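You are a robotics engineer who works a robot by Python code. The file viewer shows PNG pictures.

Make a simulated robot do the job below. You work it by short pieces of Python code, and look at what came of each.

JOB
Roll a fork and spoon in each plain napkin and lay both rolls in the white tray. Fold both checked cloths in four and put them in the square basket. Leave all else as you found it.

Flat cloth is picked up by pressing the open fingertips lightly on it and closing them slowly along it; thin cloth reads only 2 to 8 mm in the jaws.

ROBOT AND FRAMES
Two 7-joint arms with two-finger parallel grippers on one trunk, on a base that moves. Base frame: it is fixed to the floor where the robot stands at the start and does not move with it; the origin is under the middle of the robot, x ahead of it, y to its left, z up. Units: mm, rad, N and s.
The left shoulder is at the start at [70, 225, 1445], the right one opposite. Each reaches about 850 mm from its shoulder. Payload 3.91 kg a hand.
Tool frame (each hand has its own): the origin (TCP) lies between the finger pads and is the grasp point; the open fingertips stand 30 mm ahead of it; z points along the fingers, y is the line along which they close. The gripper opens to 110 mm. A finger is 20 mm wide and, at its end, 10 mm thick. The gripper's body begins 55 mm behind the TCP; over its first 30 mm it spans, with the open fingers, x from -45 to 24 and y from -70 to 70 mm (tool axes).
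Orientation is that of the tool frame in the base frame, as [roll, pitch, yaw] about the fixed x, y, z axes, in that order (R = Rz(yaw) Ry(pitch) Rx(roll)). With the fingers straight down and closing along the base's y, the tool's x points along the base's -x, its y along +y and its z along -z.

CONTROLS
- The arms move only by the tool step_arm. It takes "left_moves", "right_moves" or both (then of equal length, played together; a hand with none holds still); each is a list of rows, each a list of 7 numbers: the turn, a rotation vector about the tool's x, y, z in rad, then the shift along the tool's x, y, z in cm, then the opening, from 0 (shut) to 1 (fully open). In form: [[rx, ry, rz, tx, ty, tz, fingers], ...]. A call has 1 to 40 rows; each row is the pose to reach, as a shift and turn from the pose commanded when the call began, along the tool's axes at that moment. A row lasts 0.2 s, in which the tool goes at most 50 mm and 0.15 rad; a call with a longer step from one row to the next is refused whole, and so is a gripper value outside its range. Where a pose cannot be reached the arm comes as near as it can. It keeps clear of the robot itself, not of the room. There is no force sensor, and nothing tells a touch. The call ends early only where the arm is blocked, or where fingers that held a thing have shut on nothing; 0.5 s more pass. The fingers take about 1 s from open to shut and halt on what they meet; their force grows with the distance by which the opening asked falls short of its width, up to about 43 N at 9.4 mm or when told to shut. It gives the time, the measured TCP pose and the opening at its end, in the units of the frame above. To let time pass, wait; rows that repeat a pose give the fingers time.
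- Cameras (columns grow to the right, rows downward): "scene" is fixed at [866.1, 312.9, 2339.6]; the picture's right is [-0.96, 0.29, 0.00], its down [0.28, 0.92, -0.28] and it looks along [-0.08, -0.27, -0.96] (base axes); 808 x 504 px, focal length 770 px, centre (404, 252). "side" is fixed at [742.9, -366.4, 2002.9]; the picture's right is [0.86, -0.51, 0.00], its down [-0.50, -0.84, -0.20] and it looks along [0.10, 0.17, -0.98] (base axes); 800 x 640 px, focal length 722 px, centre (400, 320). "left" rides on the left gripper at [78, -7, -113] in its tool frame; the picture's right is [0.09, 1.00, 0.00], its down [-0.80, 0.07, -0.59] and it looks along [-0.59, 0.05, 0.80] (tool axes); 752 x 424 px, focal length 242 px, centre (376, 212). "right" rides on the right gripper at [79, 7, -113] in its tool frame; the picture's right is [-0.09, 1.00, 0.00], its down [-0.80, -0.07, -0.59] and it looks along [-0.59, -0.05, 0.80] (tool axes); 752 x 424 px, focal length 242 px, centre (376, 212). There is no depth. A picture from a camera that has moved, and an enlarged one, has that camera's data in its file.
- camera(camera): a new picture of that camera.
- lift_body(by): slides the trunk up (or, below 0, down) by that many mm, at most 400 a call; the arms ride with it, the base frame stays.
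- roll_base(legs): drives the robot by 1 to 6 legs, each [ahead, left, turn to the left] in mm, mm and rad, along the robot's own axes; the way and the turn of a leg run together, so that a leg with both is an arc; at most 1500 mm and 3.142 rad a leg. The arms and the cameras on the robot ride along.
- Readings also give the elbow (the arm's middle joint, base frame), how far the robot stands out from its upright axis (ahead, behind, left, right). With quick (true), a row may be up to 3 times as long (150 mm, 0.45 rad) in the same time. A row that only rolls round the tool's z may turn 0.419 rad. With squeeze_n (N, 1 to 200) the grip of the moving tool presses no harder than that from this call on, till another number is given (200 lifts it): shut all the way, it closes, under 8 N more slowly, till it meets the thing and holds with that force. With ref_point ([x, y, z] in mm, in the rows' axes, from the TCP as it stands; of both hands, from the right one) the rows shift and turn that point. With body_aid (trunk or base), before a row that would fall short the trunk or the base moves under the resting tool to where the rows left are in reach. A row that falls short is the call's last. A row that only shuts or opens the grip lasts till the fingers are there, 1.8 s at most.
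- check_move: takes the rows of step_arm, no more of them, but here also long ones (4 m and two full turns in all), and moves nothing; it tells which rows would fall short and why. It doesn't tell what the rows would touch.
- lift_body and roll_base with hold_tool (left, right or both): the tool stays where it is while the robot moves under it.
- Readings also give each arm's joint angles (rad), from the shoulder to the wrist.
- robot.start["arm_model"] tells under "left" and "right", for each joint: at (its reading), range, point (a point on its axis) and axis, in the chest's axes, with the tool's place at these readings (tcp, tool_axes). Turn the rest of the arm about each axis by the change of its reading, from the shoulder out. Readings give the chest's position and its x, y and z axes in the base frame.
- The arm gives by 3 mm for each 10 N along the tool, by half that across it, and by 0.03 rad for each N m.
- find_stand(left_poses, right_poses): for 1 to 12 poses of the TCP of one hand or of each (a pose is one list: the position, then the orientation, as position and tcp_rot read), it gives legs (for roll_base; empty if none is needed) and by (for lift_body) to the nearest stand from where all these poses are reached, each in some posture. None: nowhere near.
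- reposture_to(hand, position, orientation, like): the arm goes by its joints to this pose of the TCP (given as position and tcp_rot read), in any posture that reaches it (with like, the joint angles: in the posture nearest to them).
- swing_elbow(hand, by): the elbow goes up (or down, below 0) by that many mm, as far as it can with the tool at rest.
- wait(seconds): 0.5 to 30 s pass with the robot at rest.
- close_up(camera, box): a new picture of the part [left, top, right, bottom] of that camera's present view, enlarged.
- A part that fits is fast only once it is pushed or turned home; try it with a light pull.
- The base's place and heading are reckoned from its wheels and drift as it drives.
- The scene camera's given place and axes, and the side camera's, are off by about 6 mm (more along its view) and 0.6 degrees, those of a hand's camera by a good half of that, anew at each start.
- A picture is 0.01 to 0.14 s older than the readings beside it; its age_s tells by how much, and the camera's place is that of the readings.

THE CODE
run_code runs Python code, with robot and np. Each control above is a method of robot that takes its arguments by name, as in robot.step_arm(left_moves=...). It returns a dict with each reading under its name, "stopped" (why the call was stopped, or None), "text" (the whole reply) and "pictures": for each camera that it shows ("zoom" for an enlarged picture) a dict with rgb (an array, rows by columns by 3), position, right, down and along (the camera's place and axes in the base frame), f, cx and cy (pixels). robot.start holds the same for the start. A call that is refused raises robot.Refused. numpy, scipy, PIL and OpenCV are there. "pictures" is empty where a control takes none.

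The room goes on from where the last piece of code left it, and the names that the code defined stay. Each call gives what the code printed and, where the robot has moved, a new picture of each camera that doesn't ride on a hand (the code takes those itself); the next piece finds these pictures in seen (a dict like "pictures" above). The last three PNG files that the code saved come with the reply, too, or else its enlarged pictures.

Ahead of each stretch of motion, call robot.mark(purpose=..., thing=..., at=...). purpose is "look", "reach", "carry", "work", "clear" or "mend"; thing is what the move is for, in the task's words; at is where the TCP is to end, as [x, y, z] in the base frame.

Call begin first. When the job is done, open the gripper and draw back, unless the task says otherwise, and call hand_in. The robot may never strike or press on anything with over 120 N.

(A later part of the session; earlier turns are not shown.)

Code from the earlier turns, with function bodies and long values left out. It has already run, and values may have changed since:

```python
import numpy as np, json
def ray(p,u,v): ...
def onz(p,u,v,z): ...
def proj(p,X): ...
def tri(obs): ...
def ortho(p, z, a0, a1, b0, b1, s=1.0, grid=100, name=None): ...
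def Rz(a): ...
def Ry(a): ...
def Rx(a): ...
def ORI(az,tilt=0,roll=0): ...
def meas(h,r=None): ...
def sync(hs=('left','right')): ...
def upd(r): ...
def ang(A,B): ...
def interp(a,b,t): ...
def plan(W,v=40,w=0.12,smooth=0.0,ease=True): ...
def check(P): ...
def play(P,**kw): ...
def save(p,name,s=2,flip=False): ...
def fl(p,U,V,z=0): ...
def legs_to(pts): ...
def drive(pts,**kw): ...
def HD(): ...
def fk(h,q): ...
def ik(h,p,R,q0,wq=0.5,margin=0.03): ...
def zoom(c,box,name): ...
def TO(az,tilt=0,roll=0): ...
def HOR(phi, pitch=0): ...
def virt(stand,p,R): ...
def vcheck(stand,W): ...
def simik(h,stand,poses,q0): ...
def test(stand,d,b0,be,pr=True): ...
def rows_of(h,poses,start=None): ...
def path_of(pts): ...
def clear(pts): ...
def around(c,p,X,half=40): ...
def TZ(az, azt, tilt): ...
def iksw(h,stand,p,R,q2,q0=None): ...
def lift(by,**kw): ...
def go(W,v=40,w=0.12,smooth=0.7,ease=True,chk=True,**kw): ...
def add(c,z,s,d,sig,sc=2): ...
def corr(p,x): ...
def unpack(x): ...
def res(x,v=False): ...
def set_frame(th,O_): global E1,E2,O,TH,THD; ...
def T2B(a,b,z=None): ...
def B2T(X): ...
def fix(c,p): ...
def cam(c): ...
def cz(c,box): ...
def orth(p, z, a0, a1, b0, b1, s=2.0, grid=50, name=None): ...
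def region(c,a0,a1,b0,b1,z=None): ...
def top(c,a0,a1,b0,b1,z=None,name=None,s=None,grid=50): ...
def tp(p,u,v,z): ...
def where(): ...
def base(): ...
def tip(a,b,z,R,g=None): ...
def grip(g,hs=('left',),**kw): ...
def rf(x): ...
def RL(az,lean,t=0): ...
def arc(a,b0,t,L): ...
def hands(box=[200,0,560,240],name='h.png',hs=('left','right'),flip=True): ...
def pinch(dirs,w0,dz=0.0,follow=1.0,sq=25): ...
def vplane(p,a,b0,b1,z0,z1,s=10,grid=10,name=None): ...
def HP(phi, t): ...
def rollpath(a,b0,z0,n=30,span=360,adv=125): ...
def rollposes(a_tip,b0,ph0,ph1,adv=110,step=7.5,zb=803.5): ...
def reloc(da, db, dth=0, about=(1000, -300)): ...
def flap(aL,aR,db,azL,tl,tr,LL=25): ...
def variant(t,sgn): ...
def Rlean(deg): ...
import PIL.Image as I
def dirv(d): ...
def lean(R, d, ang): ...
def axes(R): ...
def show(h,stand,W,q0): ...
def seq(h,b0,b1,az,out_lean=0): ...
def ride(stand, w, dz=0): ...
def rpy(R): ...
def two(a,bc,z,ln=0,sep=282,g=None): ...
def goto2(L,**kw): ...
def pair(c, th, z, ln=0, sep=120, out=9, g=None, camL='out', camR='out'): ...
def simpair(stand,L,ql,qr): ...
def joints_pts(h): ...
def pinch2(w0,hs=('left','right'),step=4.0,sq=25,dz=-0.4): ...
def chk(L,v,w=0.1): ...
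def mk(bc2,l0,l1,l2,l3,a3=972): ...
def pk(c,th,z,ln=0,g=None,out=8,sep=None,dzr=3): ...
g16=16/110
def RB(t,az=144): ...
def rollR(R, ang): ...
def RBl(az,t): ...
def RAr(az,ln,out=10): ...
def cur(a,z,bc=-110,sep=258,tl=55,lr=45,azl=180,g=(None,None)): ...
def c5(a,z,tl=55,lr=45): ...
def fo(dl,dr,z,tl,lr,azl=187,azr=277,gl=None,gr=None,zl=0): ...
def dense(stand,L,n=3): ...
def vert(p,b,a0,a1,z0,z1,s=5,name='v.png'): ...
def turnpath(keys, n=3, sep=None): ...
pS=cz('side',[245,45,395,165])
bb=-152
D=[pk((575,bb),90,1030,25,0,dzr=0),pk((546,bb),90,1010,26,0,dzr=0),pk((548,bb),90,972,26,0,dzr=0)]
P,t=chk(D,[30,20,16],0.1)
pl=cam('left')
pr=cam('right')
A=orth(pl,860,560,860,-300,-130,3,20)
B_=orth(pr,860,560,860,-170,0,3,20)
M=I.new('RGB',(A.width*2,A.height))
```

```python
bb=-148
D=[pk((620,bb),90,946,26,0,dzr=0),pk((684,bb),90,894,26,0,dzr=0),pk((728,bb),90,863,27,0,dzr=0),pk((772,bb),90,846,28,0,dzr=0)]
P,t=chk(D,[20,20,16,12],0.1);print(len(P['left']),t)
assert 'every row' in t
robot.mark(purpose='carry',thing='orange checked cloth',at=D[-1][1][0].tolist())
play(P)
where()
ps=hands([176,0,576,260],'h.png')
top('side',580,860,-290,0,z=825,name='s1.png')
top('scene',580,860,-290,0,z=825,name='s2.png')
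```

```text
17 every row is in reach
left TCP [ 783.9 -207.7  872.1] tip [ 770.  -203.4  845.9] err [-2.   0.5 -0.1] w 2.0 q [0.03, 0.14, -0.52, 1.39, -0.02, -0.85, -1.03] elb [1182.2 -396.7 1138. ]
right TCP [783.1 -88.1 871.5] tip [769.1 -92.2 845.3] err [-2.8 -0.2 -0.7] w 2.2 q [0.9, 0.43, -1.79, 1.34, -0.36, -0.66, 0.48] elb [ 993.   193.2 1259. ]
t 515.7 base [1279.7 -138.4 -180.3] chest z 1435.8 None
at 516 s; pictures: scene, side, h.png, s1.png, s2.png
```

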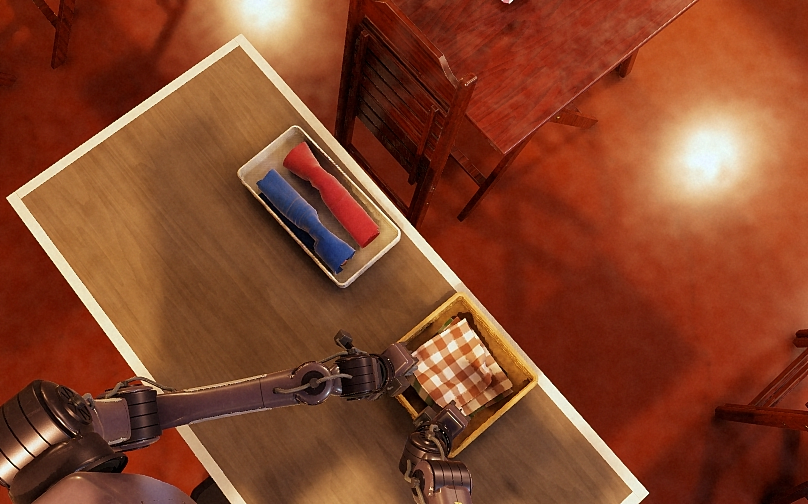

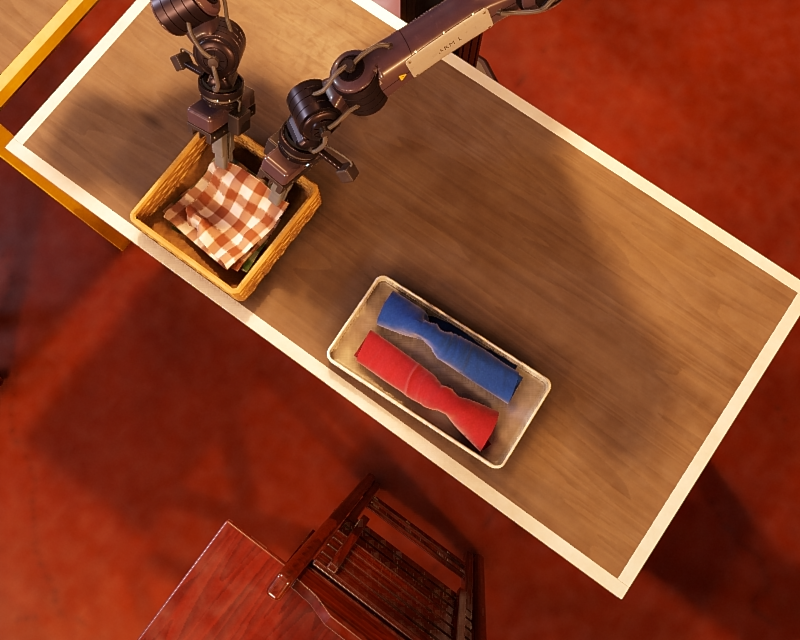

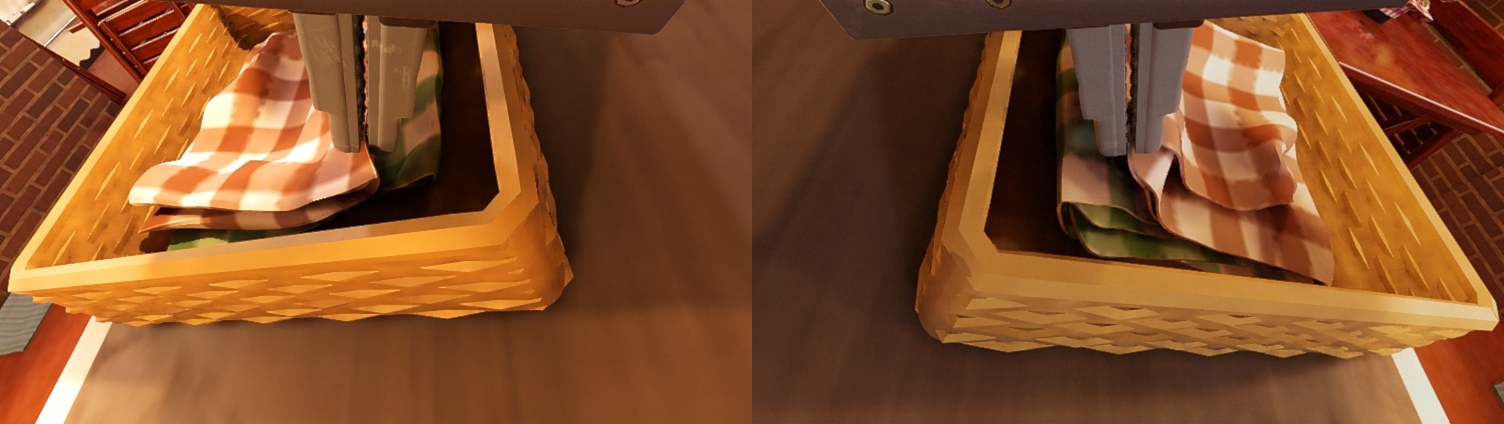

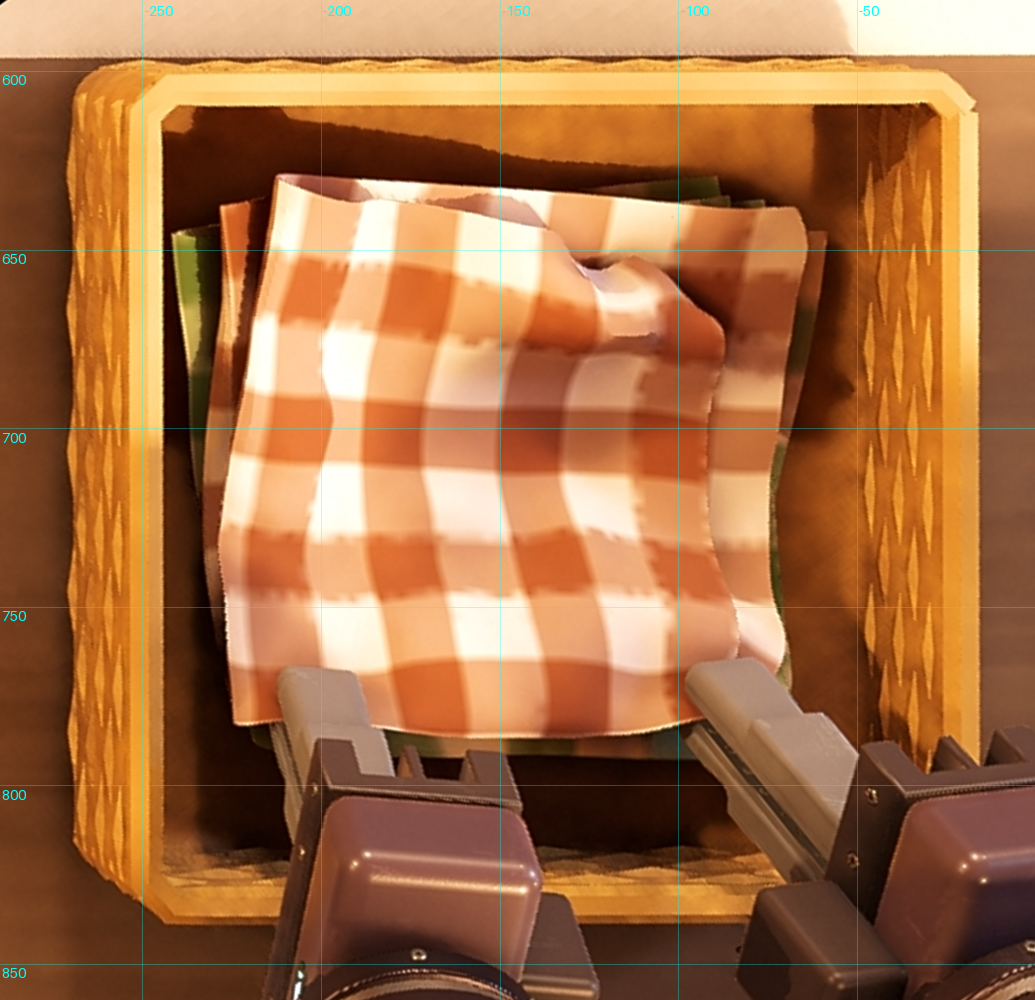

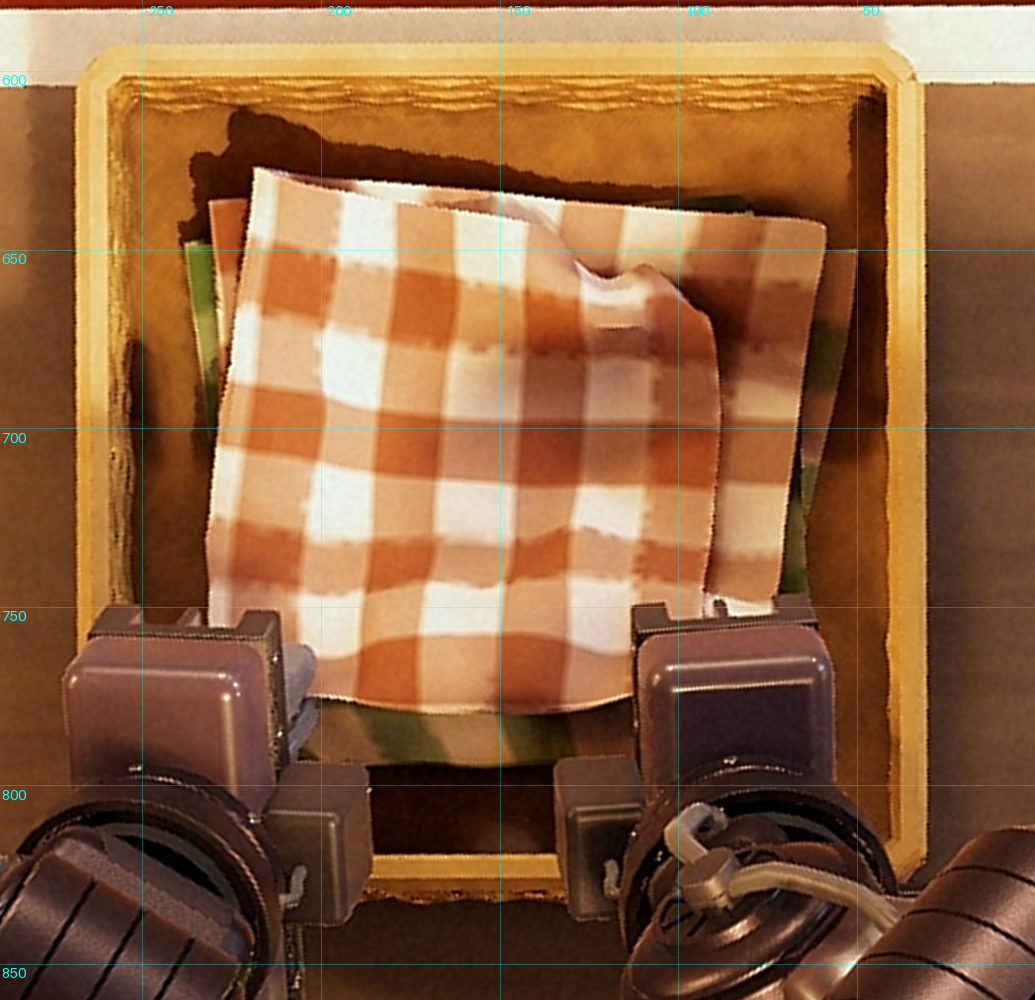

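```python
robot.mark(purpose='clear',thing='orange checked cloth',at=pk((796,bb),90,895,22,dzr=0)[1][0].tolist())
goto2([pk((776,bb),90,842,29,0,dzr=0)],v=[6],w=0.1)
grip(g16,('left','right'))
D=[pk((786,bb),90,850,29,g16,dzr=0),pk((798,bb),90,892,24,g16,dzr=0,sep=130)]
P,t=chk(D,[8,20],0.1);print(len(P['left']),t)
assert 'every row' in t
play(P)
where()
ps=hands([176,0,576,260],'h.png')
top('side',580,860,-290,0,z=828,name='s1.png')
top('scene',580,860,-290,0,z=828,name='s2.png')
```

```text
5 every row is in reach
left TCP [ 808.4 -217.2  919. ] tip [ 796.3 -213.   891.9] err [-1.7  0.  -0.1] w 16.0 q [-0.06, 0.15, -0.43, 1.62, -0.11, -1.06, -1.03] elb [1210.6 -399.6 1138. ]
right TCP [808.  -78.  919.1] tip [795.8 -82.2 892. ] err [-2.1  0.8 -0. ] w 16.2 q [0.95, 0.54, -1.71, 1.56, -0.57, -0.71, 0.6] elb [ 996.6  225.6 1279. ]
t 519.1 base [1279.7 -138.4 -180.3] chest z 1436.4 None
at 519 s; pictures: scene, side, h.png, s1.png, s2.png
```

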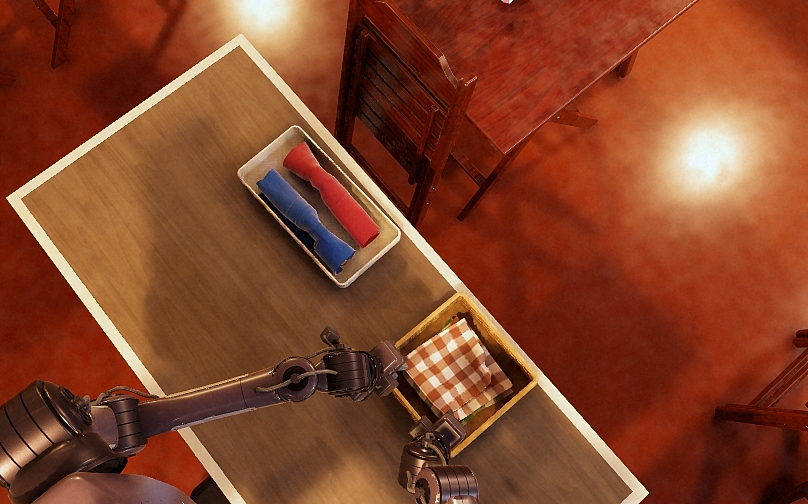

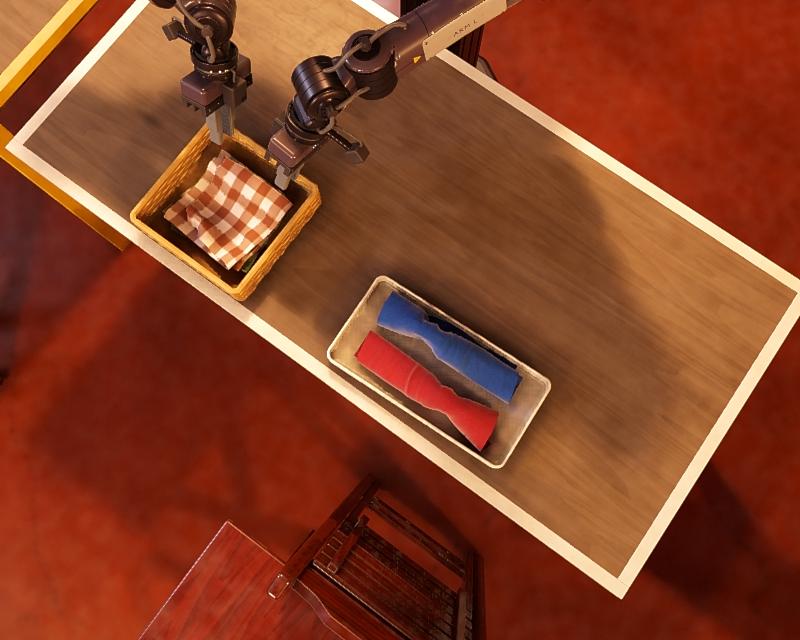

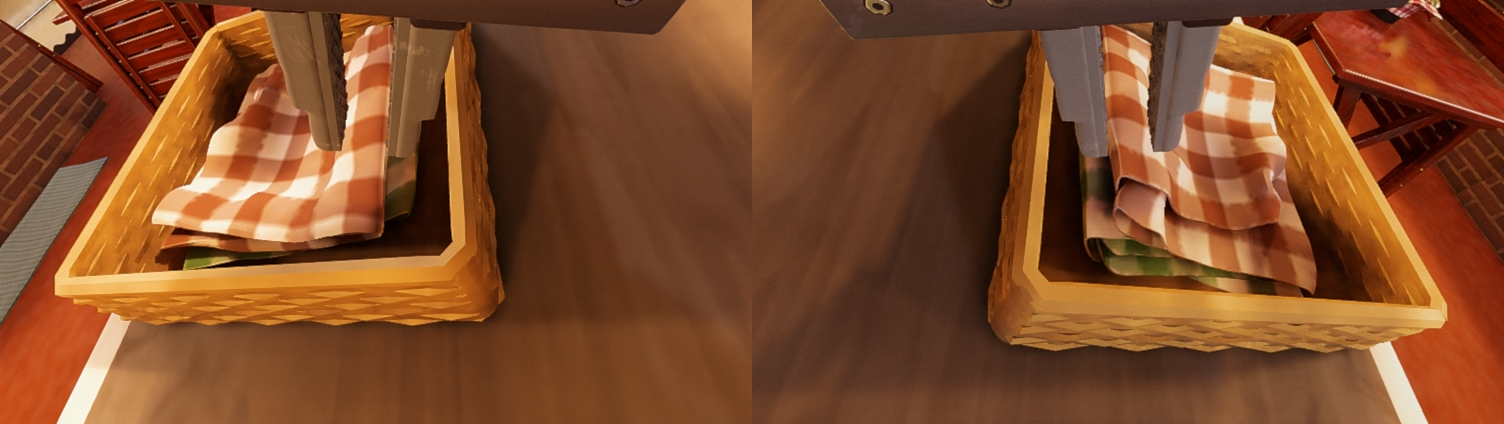

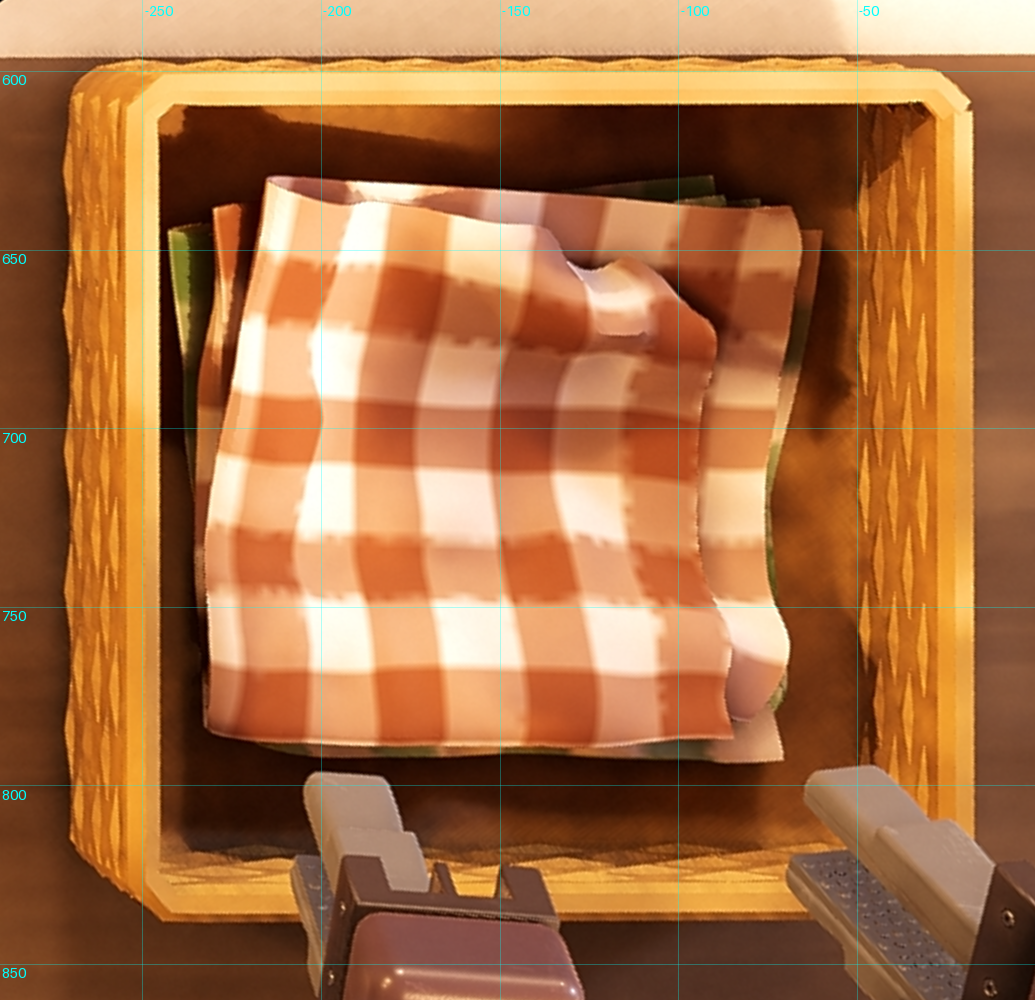

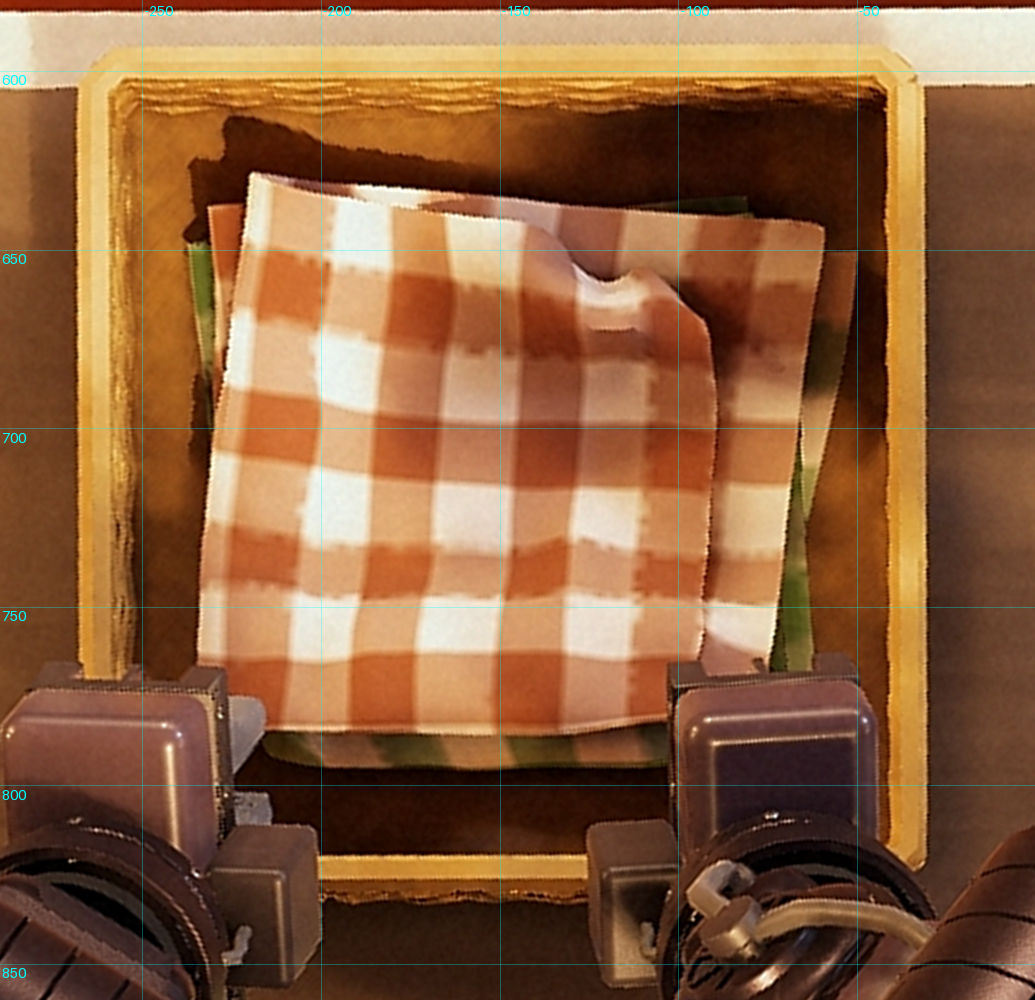

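```python
p=cam('side');uv=proj(p,T2B(665,-110,830));print(uv)
z1=cz('side',[int(uv[0]-30),int(uv[1]-24),int(uv[0]+30),int(uv[1]+24)]);I.fromarray(z1['rgb']).save('s1.png')
p=cam('right');uv=proj(p,T2B(680,-100,830));print(uv)
z2=cz('right',[int(uv[0]-55),int(uv[1]-31),int(uv[0]+55),int(uv[1]+31)]);I.fromarray(z2['rgb']).rotate(180).save('h.png')
p=cam('scene');uv=proj(p,T2B(665,-110,830));print(uv)
z3=cz('scene',[int(uv[0]-32),int(uv[1]-20),int(uv[0]+32),int(uv[1]+20)]);I.fromarray(z3['rgb']).save('s2.png')
```

```text
[192.5 218.2]
[297.4 137. ]
[487.2 372.3]
at 519 s; pictures: s1.png, h.png, s2.png
```

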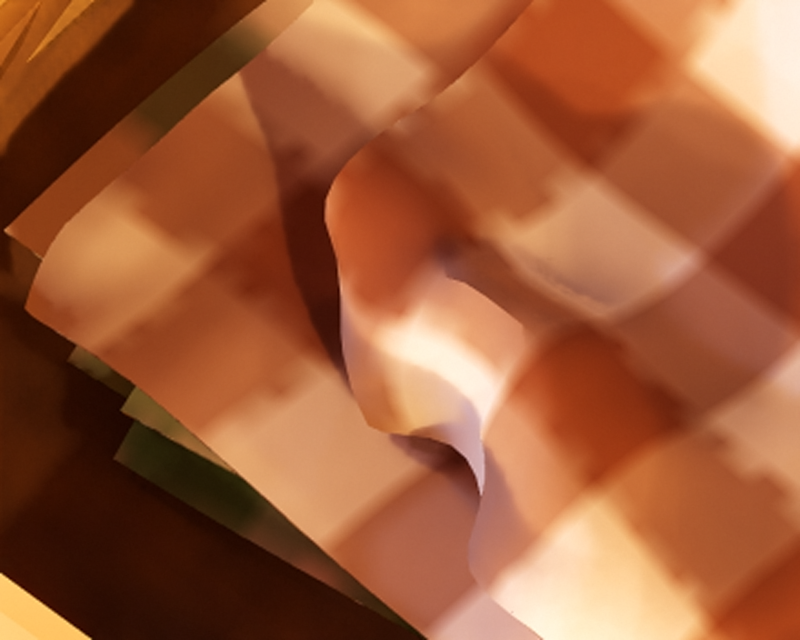

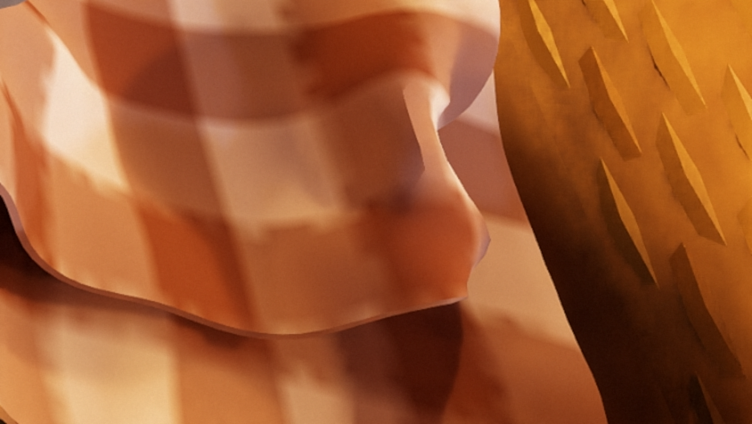

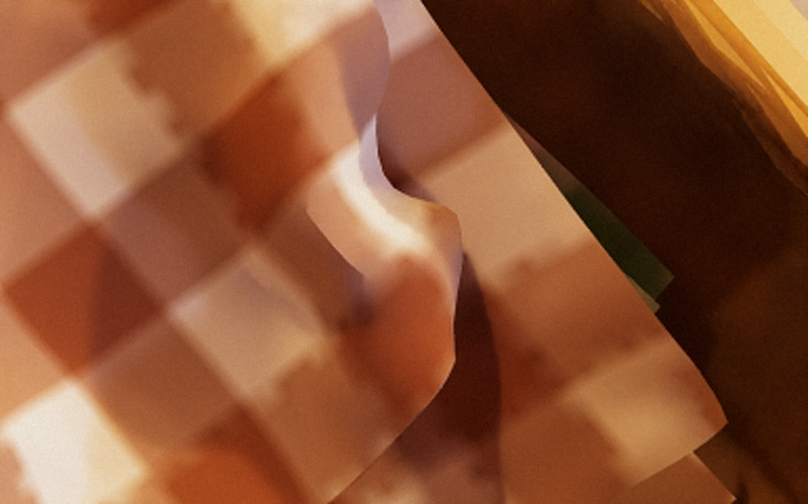

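```python
pr=cz('right',[326,60,446,170]);pl=cz('left',[306,60,426,170])
M=I.new('RGB',(pr['rgb'].shape[1]*2,pr['rgb'].shape[0]));M.paste(I.fromarray(pl['rgb']),(0,0));M.paste(I.fromarray(pr['rgb']),(pr['rgb'].shape[1],0));M.save('h.png');print(M.size)
pS=cz('side',[160,140,310,280]);I.fromarray(pS['rgb']).save('s1.png');print(pS['rgb'].shape)
```

```text
(1504, 424)
(640, 800, 3)
at 519 s; pictures: h.png, s1.png
```

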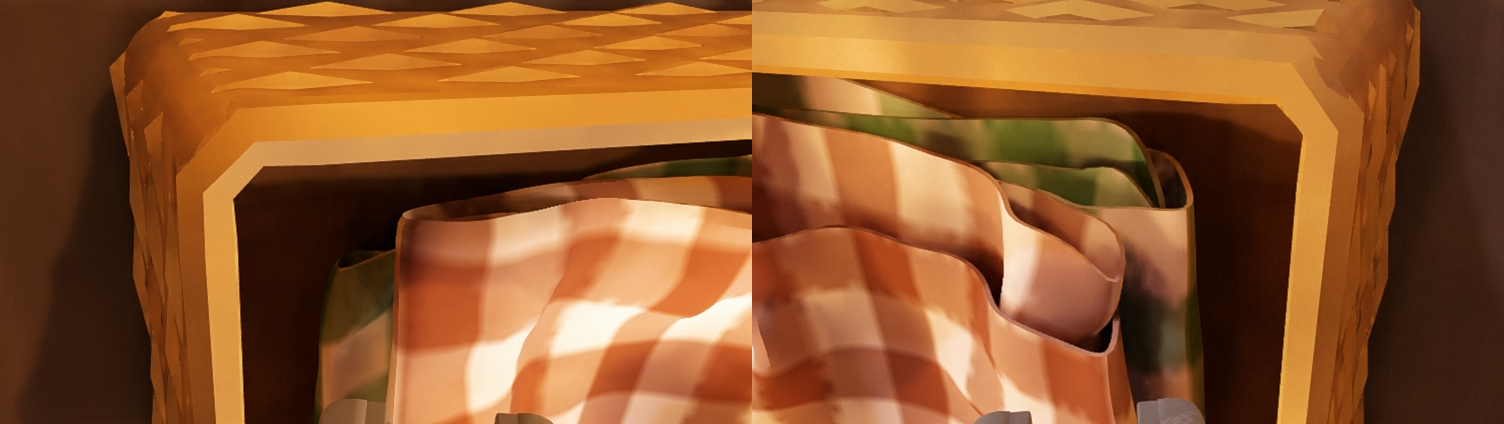

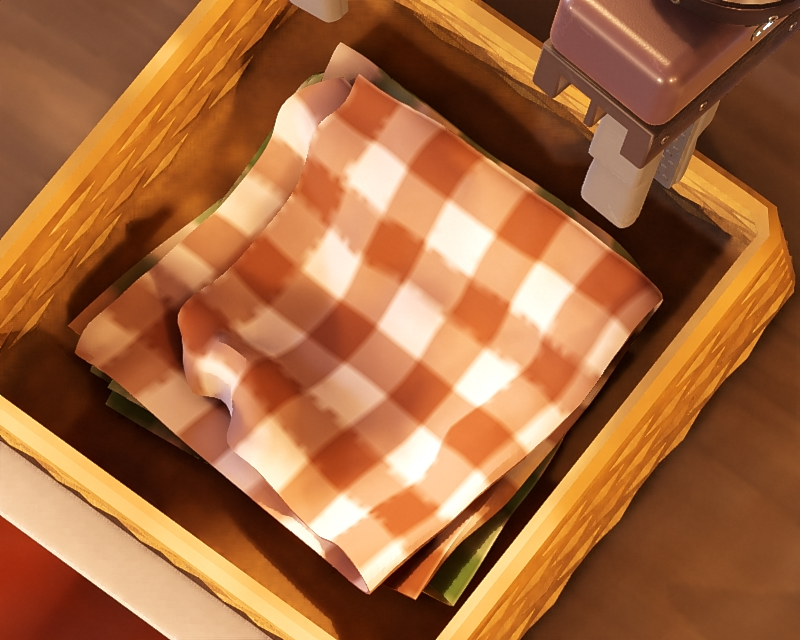

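```python
for nm,o in [('T apex right',[(pr,1108-752,353),(pS,359,75)]),('left end',[(pl,402,216),(pS,661,297)]),('green apex right',[(pr,1190-752,207),(pS,341,43)]),
             ('fold tip open edge',[(z2,752-466,424-297),(z1,327,205),(z3,455,358)]),('fold other end',[(z1,370,428),(z3,458,213)]),('pleat end',[(z2,752-424,424-168),(z1,447,273),(z3,365,280)]),('inner corner',[(z1,28,310),(z3,727,424)])]:
    X,e=tri(o);print(nm,np.round(B2T(X)),e)
```

```text
T apex right [782. -92. 846.] [1.4, 1.4]
left end [ 782. -233.  839.] [2.3, 2.3]
green apex right [792. -69. 825.] [1.0, 1.0]
fold tip open edge [670. -91. 830.] [3.6, 1.8, 2.4]
fold other end [ 652. -110.  819.] [0.0, 0.0]
pleat end [ 672. -110.  832.] [3.3, 1.6, 1.7]
inner corner [640. -59. 807.] [0.2, 0.2]
at 519 s; pictures: none, as the robot has not moved
```

```python
D=[pk((850,-145),90,950,20,0.6,dzr=0,sep=210),pk((960,-140),90,1000,16,1.0,dzr=0,sep=400)]
P,t=chk(D,[30,40],0.1);print(len(P['left']),t)
assert 'every row' in t
robot.mark(purpose='clear',thing='square basket with both checked cloths',at=D[-1][1][0].tolist())
play(P)
where()
top('side',560,860,-760,0,z=825,name='s1.png',grid=0)
top('scene',560,860,-760,0,z=825,name='s2.png',grid=0)
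```

```text
8 every row is in reach
left TCP [ 966.9 -343.9 1028.4] tip [ 958.7 -339.8  999.8] err [-1.3  0.3 -0.2] w 109.8 q [-0.25, 0.97, -0.27, 2.31, -1.16, -0.83, 0.42] elb [1232.8 -608.1 1263. ]
right TCP [ 966.2   64.1 1028.4] tip [958.   60.  999.8] err [-1.9 -0.1 -0.2] w 109.8 q [0.97, 1.29, -1.66, 2.33, -0.8, -0.68, 0.69] elb [1128.2  369.2 1376. ]
t 524.3 base [1279.7 -138.4 -180.3] chest z 1435.5 None
at 524 s; pictures: scene, side, s1.png, s2.png
```

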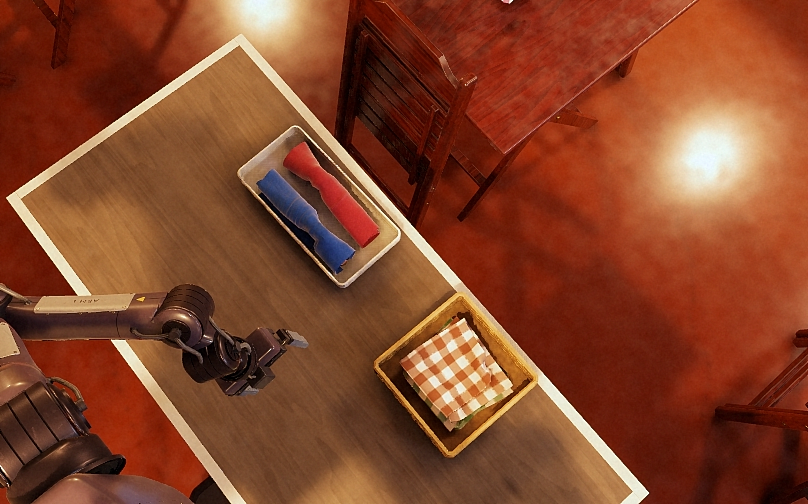

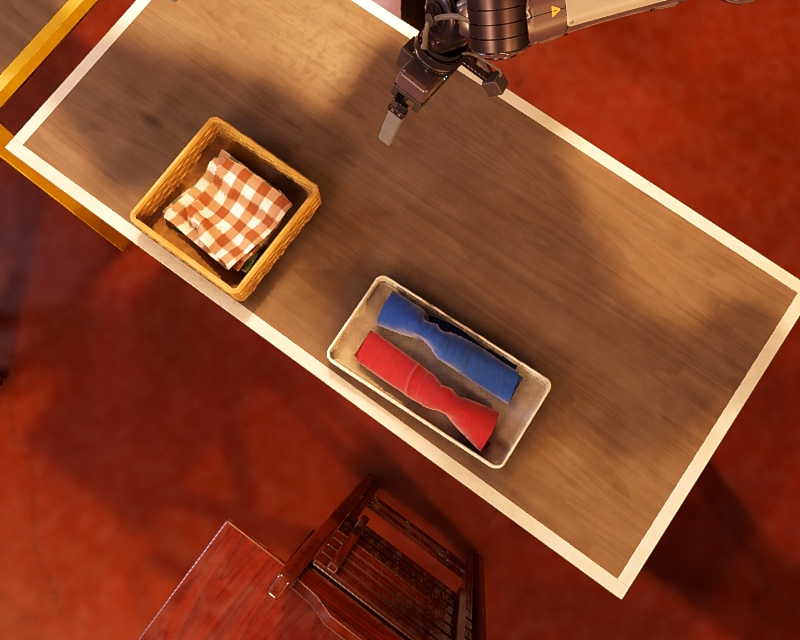

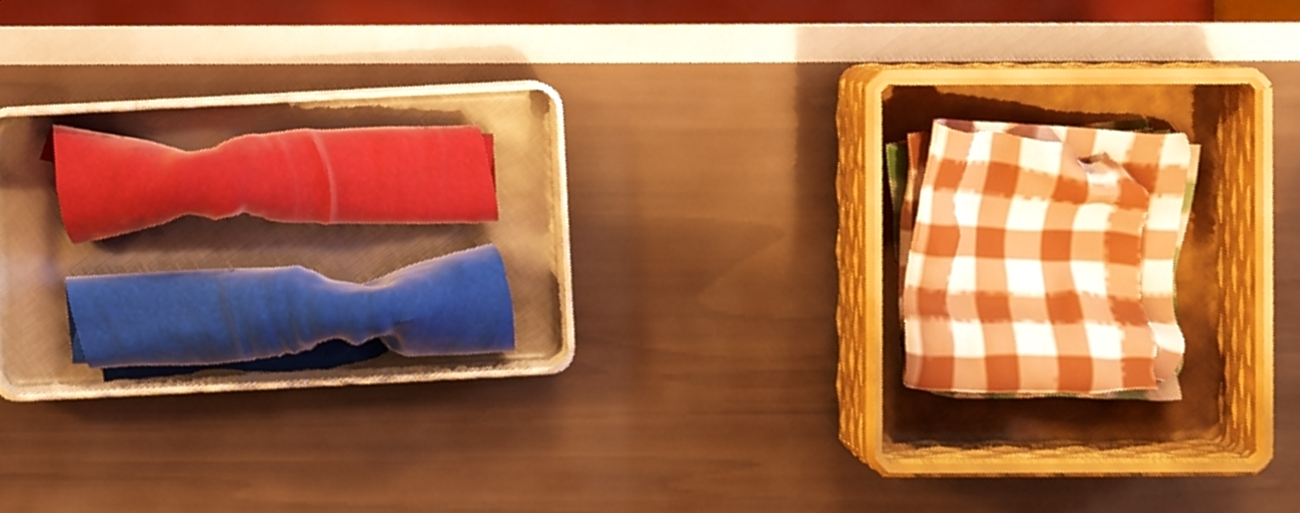

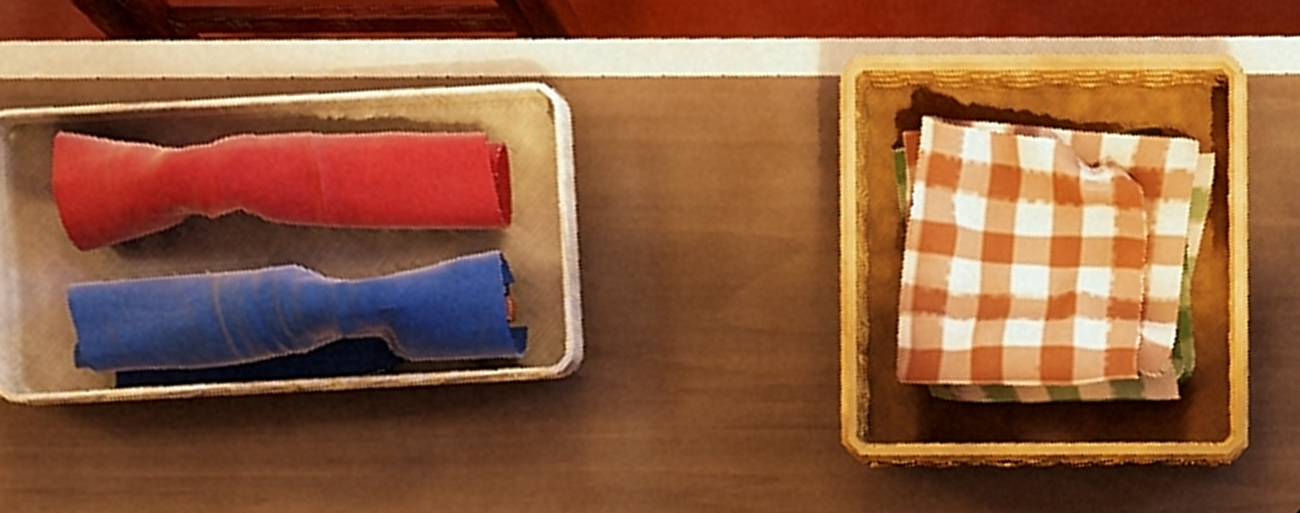

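```python
for c_,nm in (('scene','s1.png'),('side','s2.png')):
    a_=robot.start['pictures'][c_]['rgb'];b_=cam(c_)['rgb']
    I.fromarray(np.concatenate([a_,b_],1)).save(nm)
```

```text
at 524 s; pictures: s1.png, s2.png
```

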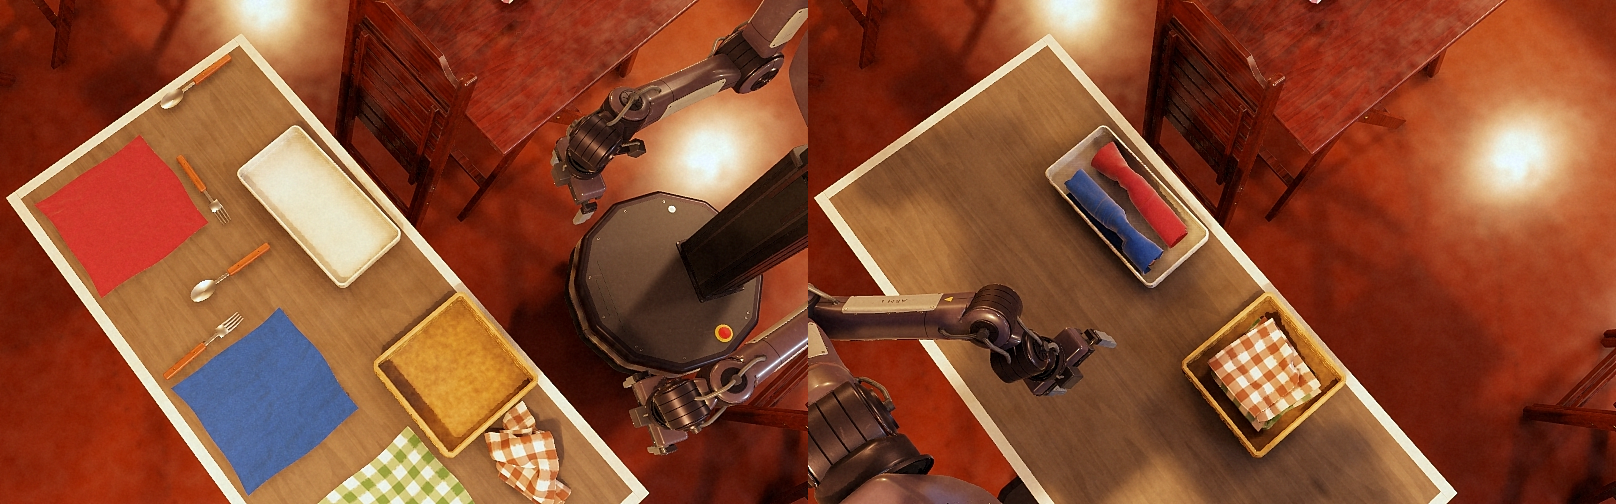

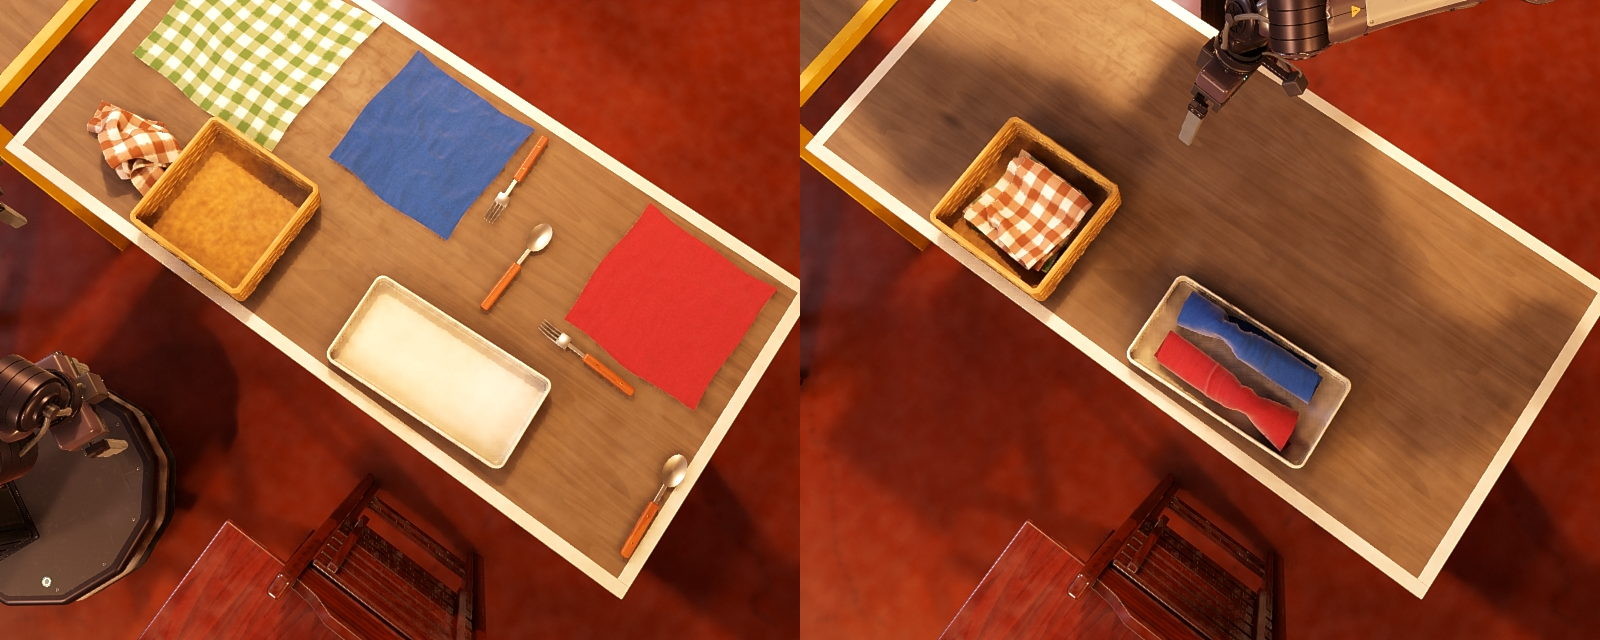

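Request:
hand_in()

```text
Handed in.
```

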